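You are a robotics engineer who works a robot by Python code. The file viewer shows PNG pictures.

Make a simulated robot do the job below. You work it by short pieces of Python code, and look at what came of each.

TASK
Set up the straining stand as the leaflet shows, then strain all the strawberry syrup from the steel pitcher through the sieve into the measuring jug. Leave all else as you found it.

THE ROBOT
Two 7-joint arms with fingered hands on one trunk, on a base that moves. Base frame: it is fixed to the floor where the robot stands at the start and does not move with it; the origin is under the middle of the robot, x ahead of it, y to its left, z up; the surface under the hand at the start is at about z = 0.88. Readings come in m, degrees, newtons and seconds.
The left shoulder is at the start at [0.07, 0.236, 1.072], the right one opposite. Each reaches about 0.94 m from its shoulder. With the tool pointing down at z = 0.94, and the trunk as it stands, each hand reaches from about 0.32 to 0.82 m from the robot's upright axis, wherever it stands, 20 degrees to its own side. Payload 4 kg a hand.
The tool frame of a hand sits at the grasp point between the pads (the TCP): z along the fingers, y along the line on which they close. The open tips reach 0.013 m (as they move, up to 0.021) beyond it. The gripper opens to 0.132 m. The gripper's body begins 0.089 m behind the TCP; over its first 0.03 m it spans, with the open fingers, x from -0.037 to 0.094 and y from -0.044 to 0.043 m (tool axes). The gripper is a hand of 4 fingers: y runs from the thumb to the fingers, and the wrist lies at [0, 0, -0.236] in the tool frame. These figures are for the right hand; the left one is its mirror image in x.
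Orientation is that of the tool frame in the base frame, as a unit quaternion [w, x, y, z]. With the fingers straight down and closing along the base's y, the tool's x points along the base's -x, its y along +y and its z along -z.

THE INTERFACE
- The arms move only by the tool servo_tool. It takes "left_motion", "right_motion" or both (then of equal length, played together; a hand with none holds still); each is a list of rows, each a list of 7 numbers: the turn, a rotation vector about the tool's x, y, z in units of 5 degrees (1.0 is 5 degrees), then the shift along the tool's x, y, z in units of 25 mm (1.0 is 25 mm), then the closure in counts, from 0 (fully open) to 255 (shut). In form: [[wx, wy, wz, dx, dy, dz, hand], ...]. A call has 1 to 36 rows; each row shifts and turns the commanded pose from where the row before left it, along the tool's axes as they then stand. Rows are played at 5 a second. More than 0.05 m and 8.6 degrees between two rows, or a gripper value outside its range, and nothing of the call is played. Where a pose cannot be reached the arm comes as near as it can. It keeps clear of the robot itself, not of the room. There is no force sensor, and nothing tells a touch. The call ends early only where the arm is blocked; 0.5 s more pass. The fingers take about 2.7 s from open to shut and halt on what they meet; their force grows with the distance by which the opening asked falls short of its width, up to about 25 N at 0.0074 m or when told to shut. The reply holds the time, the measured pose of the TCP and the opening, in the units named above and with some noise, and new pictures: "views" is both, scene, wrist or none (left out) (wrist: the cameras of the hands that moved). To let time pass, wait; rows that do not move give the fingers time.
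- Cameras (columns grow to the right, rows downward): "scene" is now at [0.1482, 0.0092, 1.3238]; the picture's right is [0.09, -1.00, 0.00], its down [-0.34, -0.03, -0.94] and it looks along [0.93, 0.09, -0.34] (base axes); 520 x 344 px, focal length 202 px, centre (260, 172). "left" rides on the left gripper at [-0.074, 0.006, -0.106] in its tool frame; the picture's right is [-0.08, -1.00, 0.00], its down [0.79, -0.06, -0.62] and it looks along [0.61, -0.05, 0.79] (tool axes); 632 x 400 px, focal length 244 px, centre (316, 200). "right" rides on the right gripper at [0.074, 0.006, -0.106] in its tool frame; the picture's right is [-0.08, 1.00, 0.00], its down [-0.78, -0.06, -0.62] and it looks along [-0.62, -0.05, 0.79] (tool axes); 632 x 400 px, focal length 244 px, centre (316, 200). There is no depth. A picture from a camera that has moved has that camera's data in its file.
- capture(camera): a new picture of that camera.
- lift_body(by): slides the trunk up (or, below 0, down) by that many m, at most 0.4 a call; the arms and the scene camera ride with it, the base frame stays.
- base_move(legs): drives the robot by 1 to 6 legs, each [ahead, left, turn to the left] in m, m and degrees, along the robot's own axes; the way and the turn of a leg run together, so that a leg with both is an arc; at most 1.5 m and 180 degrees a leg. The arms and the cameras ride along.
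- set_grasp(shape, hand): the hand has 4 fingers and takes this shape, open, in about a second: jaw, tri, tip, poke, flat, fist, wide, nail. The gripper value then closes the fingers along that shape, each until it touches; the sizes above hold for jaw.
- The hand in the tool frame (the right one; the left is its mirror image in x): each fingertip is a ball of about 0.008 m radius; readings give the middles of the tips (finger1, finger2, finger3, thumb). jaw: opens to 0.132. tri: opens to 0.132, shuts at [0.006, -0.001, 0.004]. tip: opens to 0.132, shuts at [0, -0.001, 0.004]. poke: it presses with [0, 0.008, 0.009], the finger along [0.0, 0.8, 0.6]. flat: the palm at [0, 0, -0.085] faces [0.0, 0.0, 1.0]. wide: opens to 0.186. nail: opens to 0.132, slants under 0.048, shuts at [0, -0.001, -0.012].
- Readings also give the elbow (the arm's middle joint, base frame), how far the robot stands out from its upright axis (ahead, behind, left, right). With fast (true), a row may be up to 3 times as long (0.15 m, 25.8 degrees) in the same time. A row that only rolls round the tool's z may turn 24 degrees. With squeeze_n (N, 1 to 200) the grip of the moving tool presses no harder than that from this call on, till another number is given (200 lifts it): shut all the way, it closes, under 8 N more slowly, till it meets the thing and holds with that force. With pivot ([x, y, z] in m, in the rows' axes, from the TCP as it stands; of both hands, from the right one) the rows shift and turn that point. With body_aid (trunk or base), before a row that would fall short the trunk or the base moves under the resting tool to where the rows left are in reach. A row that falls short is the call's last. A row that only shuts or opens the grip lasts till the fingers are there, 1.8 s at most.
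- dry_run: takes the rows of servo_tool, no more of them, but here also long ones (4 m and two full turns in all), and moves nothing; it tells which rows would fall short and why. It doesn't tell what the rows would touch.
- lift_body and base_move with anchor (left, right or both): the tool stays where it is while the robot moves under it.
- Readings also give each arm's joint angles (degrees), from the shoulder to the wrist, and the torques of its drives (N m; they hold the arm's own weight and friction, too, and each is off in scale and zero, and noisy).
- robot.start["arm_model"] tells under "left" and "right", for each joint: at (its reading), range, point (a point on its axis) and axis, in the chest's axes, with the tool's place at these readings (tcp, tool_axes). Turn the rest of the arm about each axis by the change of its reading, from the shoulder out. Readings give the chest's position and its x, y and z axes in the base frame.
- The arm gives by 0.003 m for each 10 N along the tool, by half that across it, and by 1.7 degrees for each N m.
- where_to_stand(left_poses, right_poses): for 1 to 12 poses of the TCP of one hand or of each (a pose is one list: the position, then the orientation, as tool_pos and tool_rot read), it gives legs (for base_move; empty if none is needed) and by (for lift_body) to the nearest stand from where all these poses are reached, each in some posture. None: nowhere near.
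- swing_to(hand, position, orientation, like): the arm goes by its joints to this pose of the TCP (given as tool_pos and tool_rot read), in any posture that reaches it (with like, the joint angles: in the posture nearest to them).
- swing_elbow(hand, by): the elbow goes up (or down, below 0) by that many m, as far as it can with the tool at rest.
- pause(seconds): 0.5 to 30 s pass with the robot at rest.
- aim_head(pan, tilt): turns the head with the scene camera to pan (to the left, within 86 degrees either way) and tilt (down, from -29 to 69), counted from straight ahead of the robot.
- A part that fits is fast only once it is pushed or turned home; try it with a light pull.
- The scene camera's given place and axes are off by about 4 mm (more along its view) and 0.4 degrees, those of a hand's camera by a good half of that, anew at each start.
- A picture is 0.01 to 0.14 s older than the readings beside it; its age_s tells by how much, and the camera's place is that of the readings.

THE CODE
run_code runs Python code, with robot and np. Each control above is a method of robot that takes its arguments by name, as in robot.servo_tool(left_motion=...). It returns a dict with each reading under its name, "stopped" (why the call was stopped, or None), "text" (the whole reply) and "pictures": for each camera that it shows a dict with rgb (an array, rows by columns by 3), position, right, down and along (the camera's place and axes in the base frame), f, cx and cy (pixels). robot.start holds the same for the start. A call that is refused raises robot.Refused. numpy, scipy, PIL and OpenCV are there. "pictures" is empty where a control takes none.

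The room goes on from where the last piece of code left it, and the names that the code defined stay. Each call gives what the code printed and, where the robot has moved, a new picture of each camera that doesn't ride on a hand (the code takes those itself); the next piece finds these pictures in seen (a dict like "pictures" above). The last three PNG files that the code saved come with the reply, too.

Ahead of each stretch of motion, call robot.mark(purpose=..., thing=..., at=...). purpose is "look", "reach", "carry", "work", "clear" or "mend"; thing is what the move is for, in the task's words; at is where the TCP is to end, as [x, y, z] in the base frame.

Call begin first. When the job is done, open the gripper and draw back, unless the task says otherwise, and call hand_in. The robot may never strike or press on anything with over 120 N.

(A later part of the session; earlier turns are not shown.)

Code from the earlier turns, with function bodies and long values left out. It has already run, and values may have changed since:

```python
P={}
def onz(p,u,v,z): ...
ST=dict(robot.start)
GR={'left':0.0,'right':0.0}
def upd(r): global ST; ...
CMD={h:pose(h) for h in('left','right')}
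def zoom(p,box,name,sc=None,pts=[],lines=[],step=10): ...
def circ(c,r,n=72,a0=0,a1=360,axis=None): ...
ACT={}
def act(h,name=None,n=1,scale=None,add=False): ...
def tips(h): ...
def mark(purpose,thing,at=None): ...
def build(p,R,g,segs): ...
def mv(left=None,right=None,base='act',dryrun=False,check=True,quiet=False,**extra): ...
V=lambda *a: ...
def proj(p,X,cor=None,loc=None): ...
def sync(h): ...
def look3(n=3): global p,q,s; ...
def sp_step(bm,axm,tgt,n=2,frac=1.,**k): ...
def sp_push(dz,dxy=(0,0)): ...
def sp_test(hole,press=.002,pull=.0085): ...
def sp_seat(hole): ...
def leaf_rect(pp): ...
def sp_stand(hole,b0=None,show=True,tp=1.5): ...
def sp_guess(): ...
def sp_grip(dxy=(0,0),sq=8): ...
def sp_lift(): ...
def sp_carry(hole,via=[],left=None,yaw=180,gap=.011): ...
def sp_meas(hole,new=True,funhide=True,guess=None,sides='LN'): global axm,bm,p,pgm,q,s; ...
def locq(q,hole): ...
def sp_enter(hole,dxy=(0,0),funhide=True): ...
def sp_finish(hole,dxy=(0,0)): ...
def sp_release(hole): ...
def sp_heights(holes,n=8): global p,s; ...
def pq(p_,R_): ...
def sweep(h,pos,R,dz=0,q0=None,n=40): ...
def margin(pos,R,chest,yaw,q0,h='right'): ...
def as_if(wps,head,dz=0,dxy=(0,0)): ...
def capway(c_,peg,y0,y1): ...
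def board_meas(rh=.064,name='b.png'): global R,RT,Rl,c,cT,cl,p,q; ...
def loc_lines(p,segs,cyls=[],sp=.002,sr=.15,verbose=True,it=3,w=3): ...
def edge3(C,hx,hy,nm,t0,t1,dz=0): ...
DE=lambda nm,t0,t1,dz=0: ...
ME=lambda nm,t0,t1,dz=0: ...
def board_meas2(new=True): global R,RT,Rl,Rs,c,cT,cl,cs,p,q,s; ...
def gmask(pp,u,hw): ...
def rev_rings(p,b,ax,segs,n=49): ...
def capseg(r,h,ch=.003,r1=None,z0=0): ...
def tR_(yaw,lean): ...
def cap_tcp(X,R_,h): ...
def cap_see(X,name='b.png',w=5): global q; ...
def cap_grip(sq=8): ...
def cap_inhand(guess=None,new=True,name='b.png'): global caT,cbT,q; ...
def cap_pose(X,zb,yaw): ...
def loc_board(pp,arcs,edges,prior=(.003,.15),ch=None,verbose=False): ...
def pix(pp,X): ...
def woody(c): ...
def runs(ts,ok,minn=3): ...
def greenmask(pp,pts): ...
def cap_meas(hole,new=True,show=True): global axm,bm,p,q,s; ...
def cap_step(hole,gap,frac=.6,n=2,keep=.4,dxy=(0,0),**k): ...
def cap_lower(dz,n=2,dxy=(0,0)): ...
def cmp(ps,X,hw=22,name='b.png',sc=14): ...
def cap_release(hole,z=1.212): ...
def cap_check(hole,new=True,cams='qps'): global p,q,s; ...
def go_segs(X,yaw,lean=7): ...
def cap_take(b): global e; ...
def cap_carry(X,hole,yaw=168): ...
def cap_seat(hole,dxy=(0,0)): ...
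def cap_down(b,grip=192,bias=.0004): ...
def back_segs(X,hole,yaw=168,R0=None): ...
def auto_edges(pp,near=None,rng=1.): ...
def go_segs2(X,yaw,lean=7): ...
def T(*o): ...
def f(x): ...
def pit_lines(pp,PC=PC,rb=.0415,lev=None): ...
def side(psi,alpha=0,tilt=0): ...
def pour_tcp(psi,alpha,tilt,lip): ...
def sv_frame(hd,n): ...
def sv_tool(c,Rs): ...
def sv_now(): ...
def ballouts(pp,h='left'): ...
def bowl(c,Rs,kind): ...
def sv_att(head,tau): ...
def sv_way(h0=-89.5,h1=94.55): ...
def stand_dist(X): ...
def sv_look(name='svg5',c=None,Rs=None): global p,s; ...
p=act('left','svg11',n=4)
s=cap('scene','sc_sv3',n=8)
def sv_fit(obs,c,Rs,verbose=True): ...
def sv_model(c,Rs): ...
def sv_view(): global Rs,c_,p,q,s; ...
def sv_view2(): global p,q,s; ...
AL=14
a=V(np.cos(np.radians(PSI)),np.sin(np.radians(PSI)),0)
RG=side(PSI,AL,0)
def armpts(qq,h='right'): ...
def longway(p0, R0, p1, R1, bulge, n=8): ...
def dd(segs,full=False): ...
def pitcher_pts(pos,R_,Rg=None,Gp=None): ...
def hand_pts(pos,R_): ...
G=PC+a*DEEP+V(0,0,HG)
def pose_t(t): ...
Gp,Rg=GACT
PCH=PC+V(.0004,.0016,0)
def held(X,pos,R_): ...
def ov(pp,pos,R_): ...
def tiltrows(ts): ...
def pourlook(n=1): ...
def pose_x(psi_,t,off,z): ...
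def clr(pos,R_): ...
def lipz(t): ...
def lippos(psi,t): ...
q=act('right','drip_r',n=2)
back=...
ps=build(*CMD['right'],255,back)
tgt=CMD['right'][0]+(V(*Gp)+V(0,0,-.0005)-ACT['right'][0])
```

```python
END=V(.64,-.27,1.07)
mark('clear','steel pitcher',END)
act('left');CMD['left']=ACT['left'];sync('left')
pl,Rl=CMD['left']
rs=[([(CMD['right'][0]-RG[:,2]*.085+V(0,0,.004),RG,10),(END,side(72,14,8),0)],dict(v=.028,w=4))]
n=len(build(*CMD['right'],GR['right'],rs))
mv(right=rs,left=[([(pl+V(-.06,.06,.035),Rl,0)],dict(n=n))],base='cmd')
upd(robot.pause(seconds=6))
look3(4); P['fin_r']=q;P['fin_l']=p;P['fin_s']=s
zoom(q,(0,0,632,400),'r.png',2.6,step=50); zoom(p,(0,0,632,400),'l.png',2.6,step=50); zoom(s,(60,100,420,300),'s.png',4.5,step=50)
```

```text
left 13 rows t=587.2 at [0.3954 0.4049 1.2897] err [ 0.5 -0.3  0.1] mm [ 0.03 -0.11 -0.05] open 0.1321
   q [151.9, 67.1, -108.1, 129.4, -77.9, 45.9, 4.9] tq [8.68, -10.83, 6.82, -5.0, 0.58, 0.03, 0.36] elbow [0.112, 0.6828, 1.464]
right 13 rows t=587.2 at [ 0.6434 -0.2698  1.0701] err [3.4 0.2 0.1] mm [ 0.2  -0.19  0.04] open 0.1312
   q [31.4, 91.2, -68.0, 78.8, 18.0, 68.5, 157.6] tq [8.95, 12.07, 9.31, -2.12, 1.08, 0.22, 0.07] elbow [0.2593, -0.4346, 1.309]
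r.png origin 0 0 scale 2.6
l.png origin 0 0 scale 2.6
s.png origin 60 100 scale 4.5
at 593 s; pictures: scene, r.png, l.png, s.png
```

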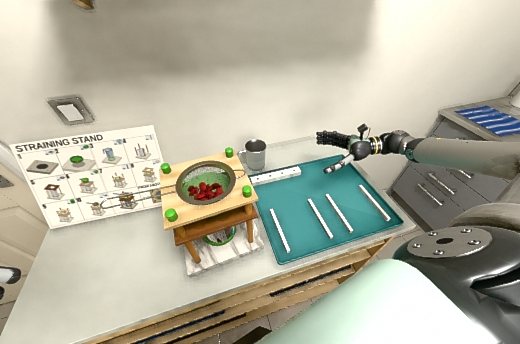

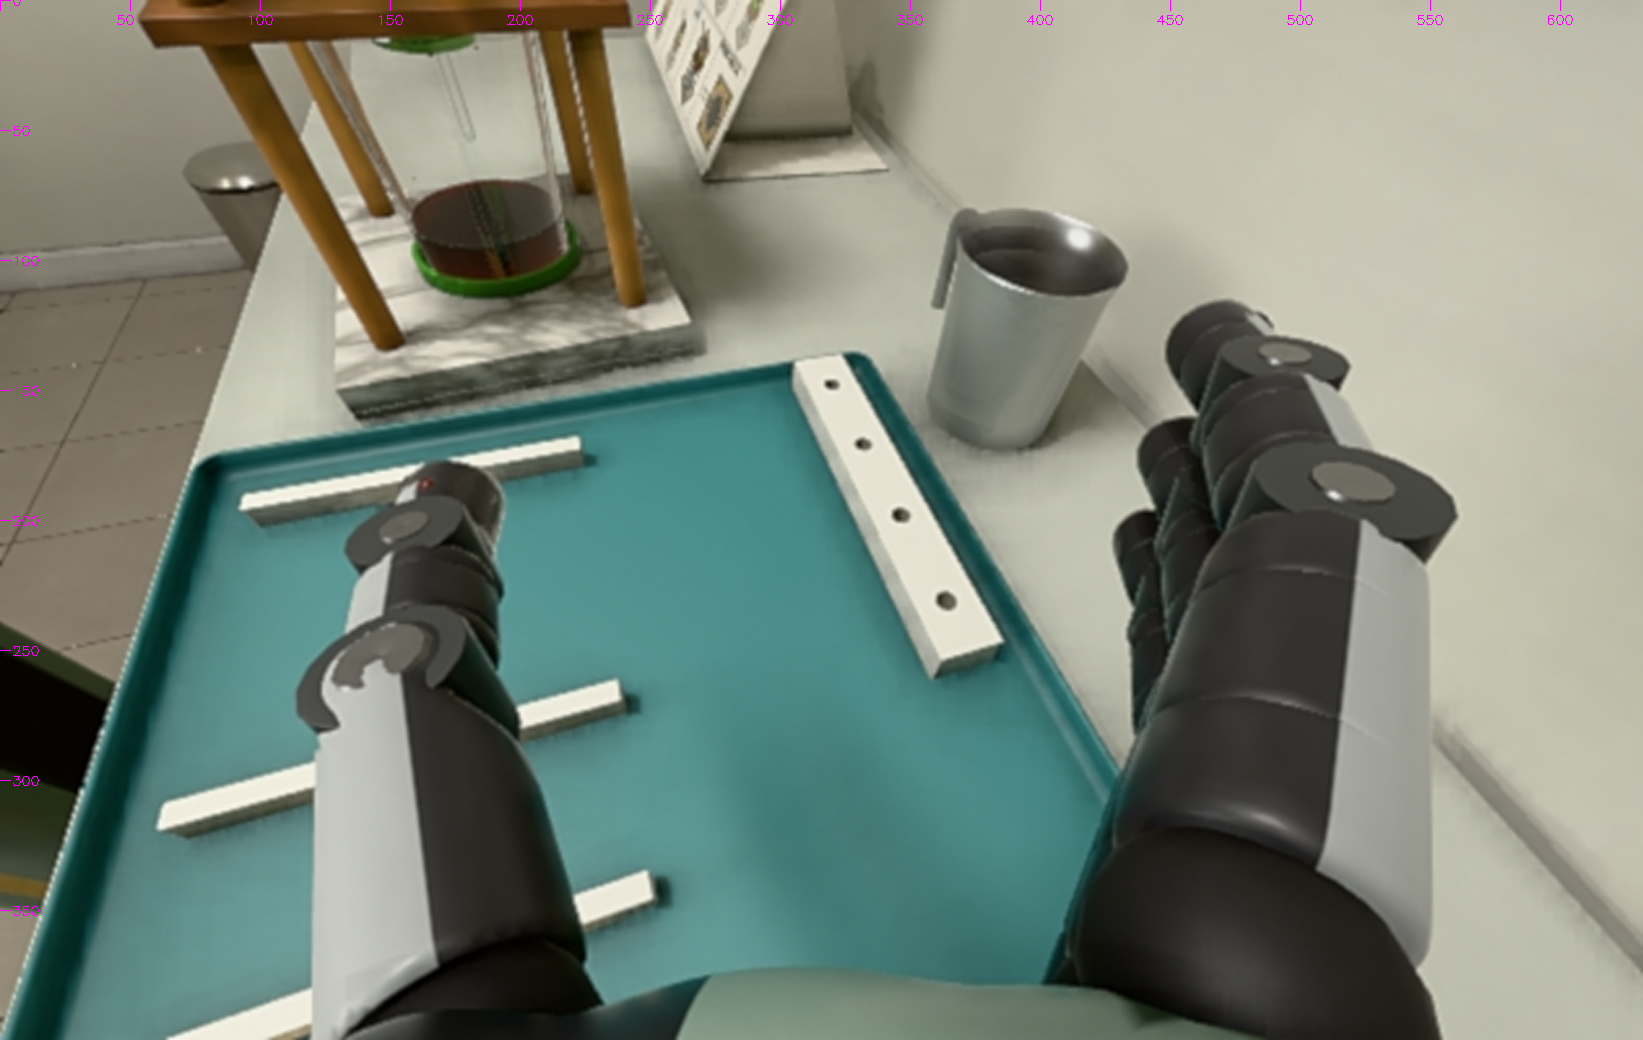

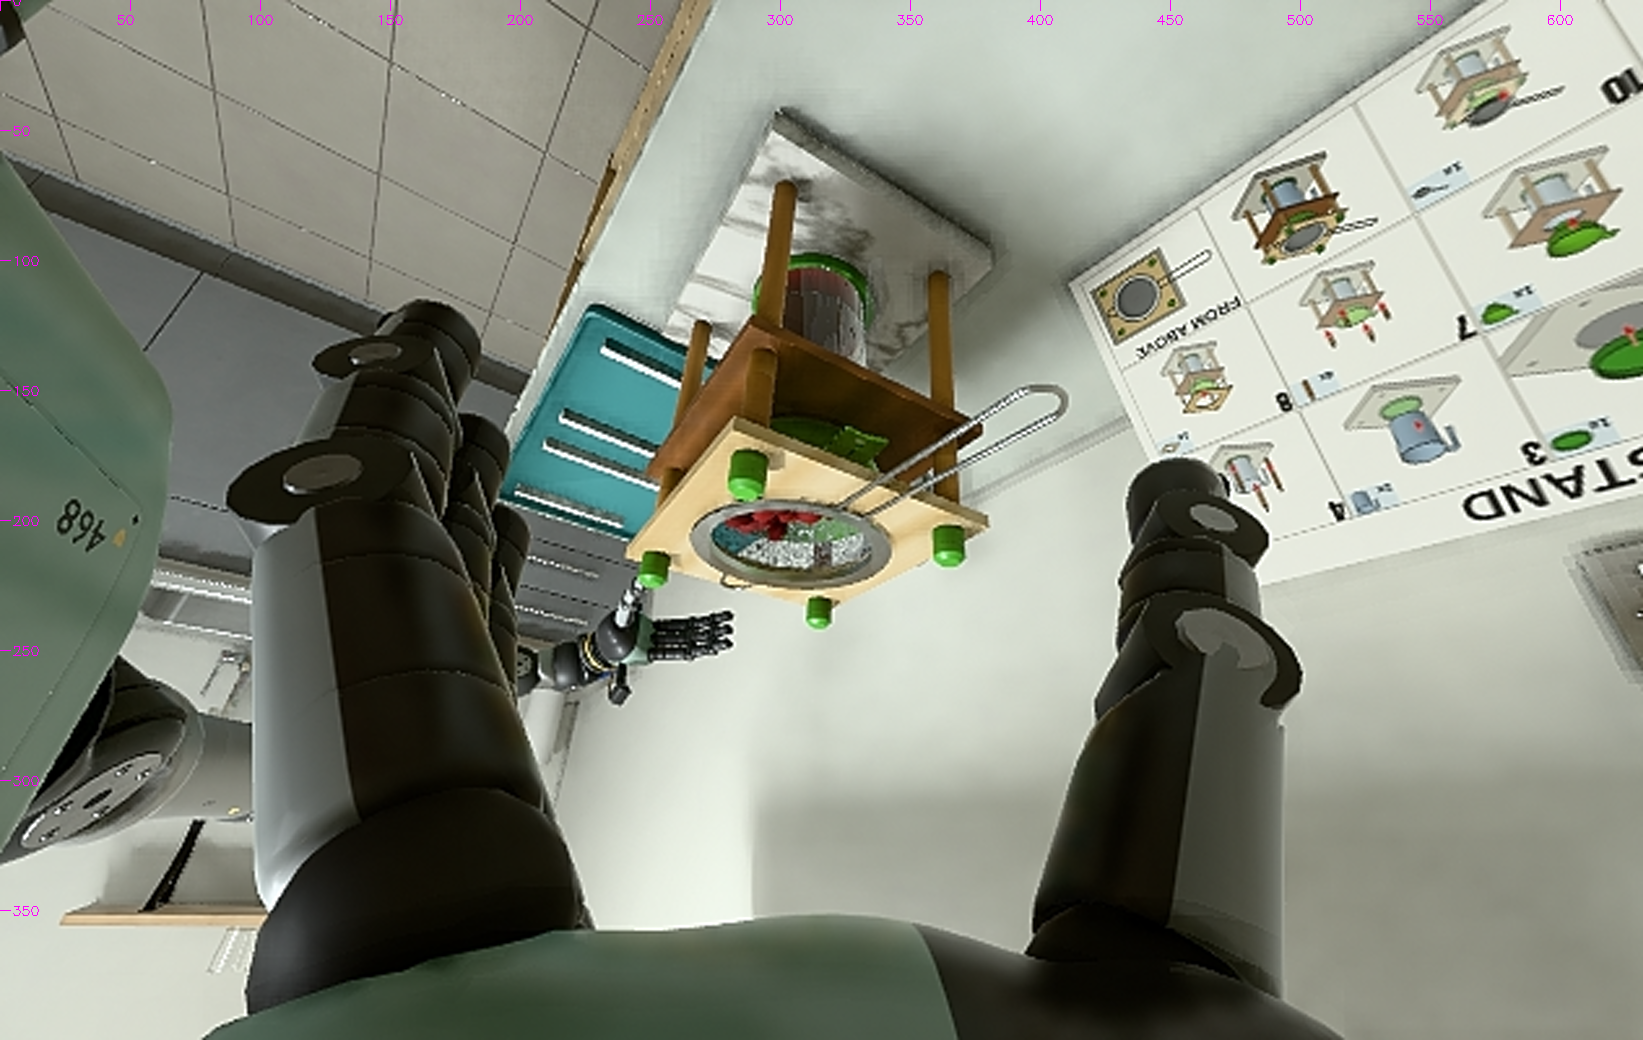

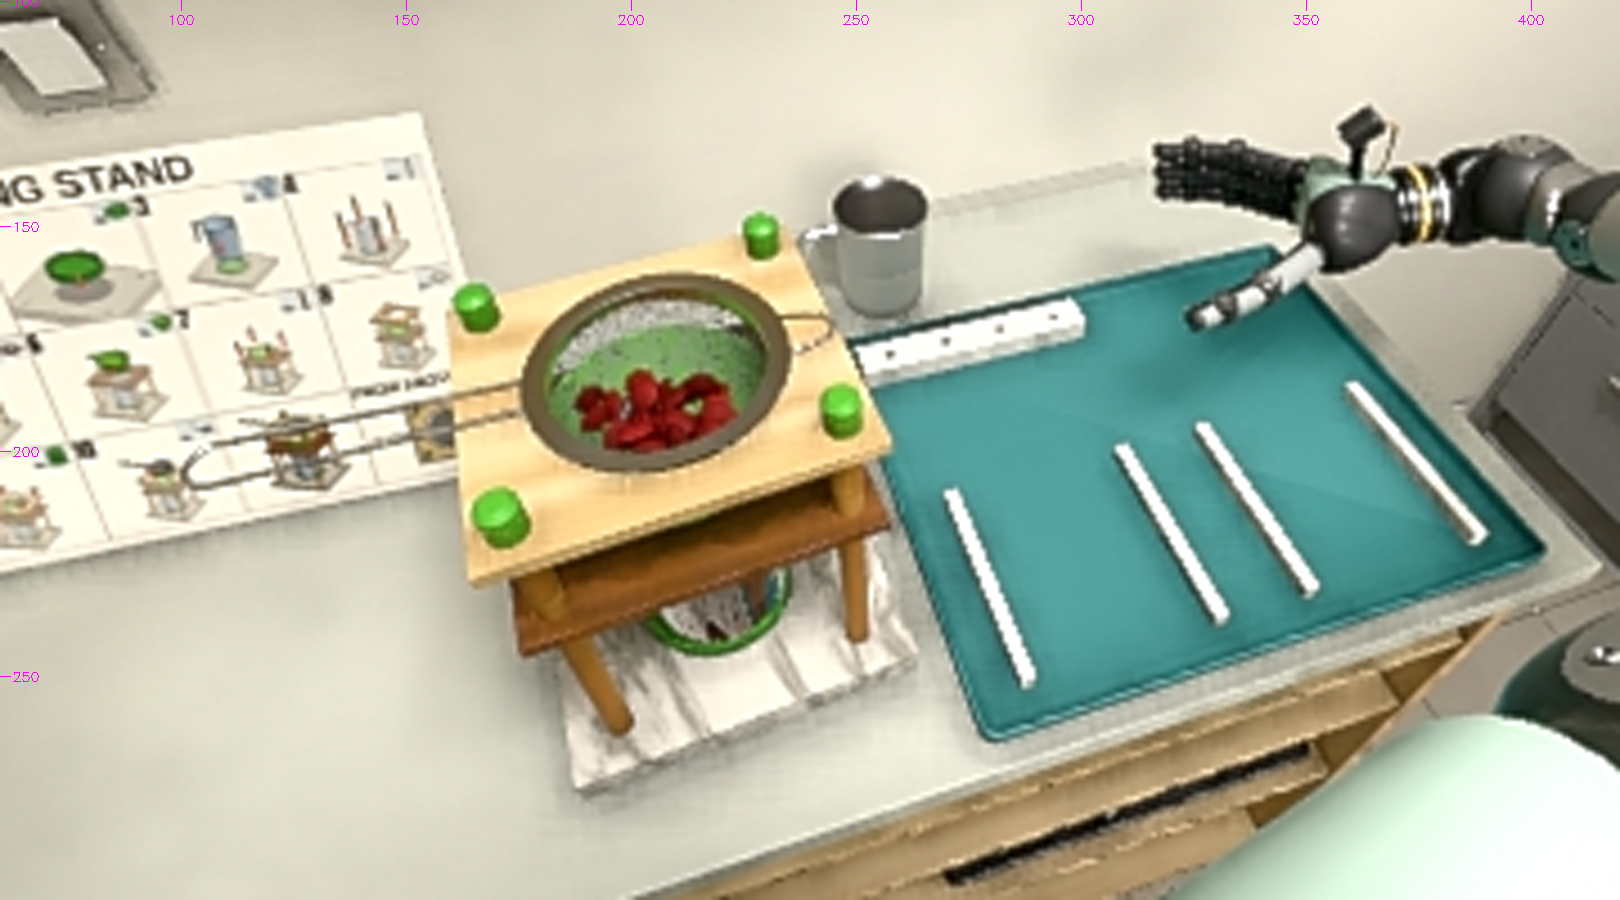

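```python
q=act('right','fin_r2',n=6); q['loc']=np.zeros(6)
zoom(q,(100,0,300,170),'r.png',7,step=20)
for u,v in((187,94),(187,70)):
    print([ (z,onz(q,u,v,z).round(3)) for z in(.93,.94,.95)])
zoom(q,(330,60,460,190),'r2.png',7,lines=pit_lines(q,PCH),step=20)
print(ST['left_opening'],ST['right_opening'])
```

```text
r.png origin 100 0 scale 7
[(0.93, array([0.549, 0.11 , 0.93 ])), (0.94, array([0.552, 0.091, 0.94 ])), (0.95, array([0.555, 0.072, 0.95 ]))]
[(0.93, array([0.552, 0.203, 0.93 ])), (0.94, array([0.554, 0.179, 0.94 ])), (0.95, array([0.557, 0.156, 0.95 ]))]
r2.png origin 330 60 scale 7
0.1321 0.1312
at 593 s; pictures: r.png, r2.png
```

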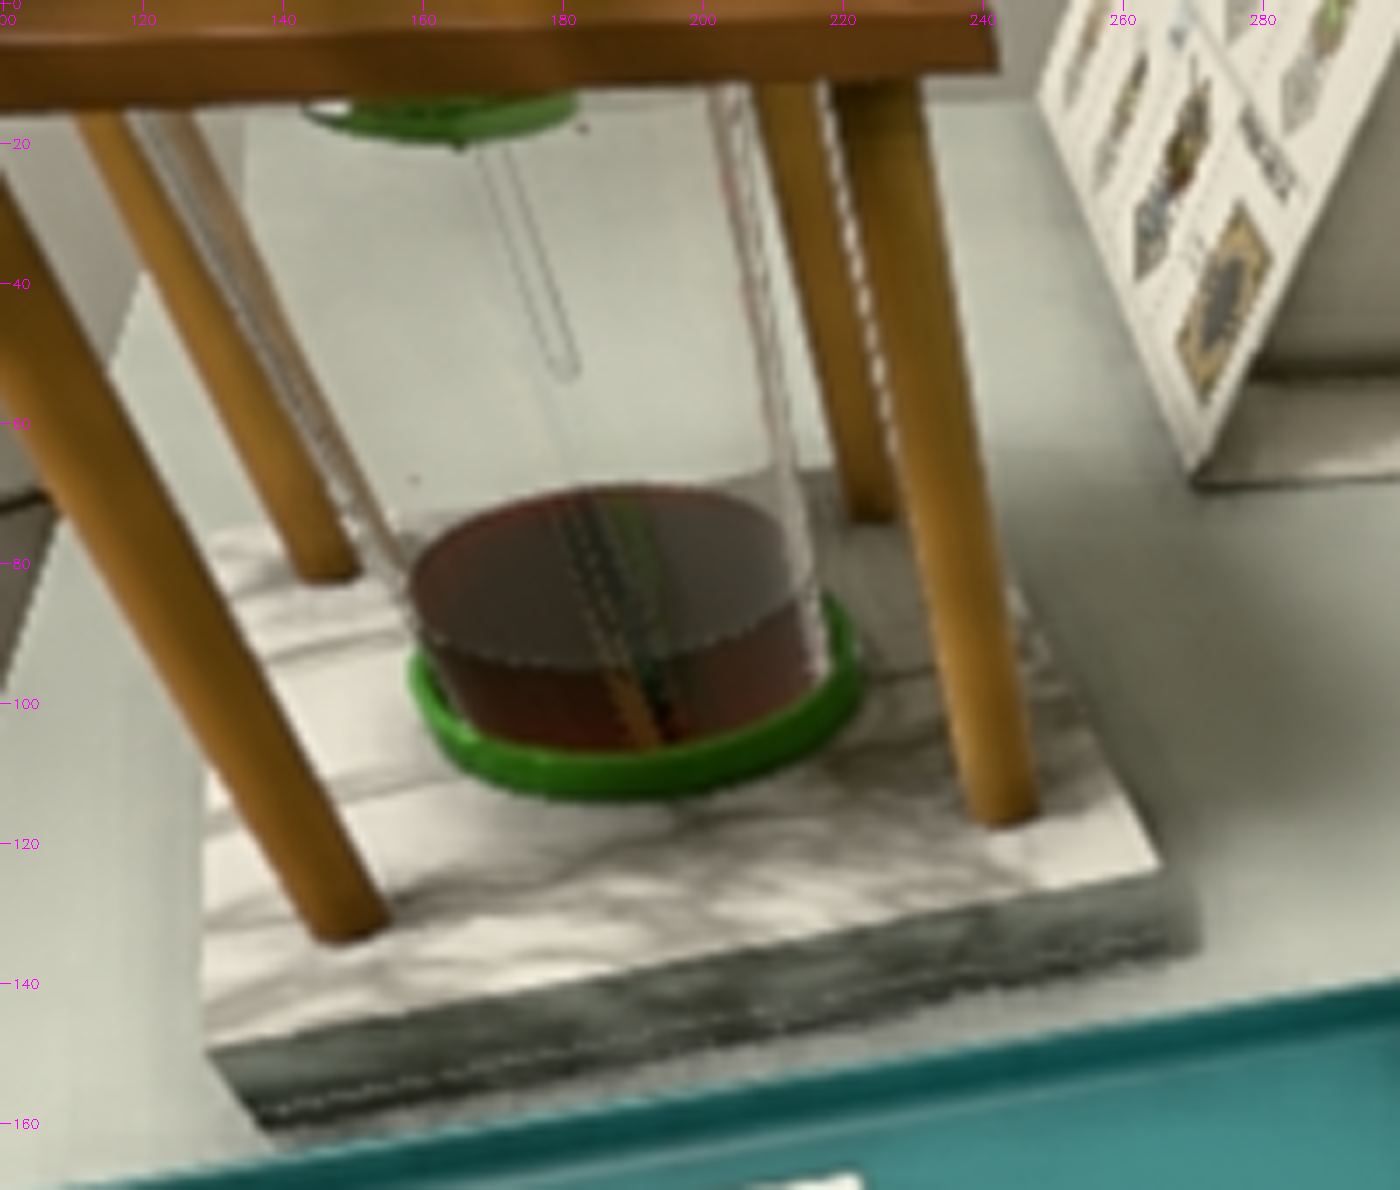

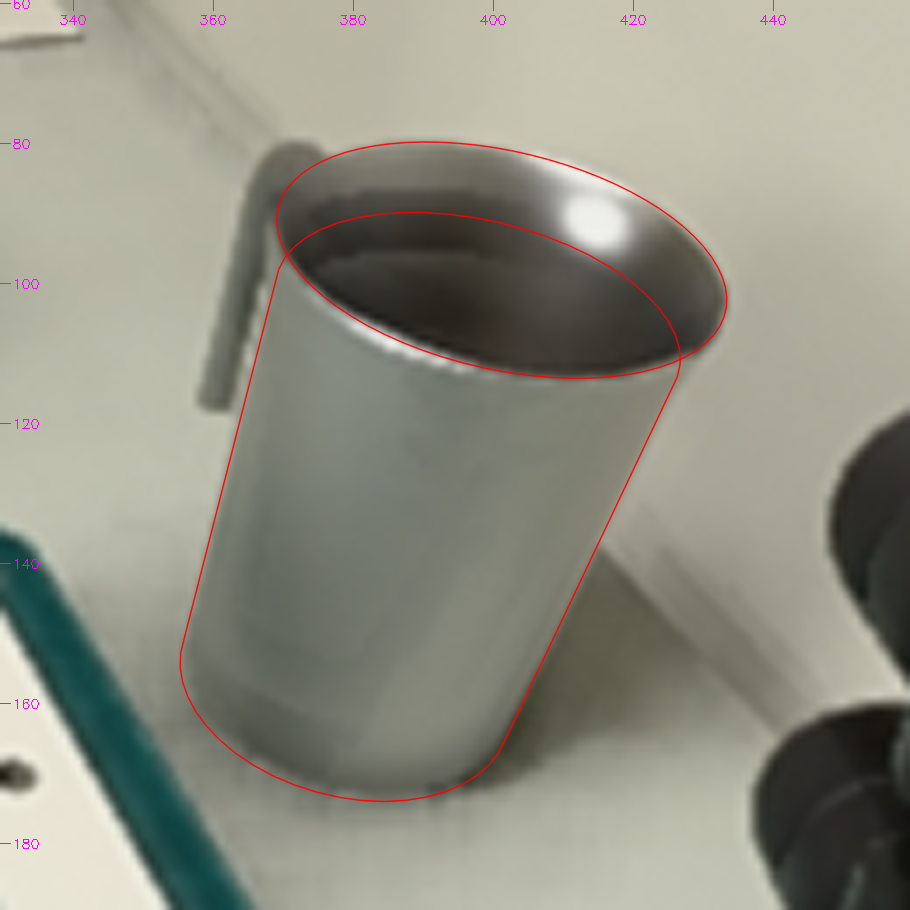

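Request:
hand_in()

```text
Handed in.
```

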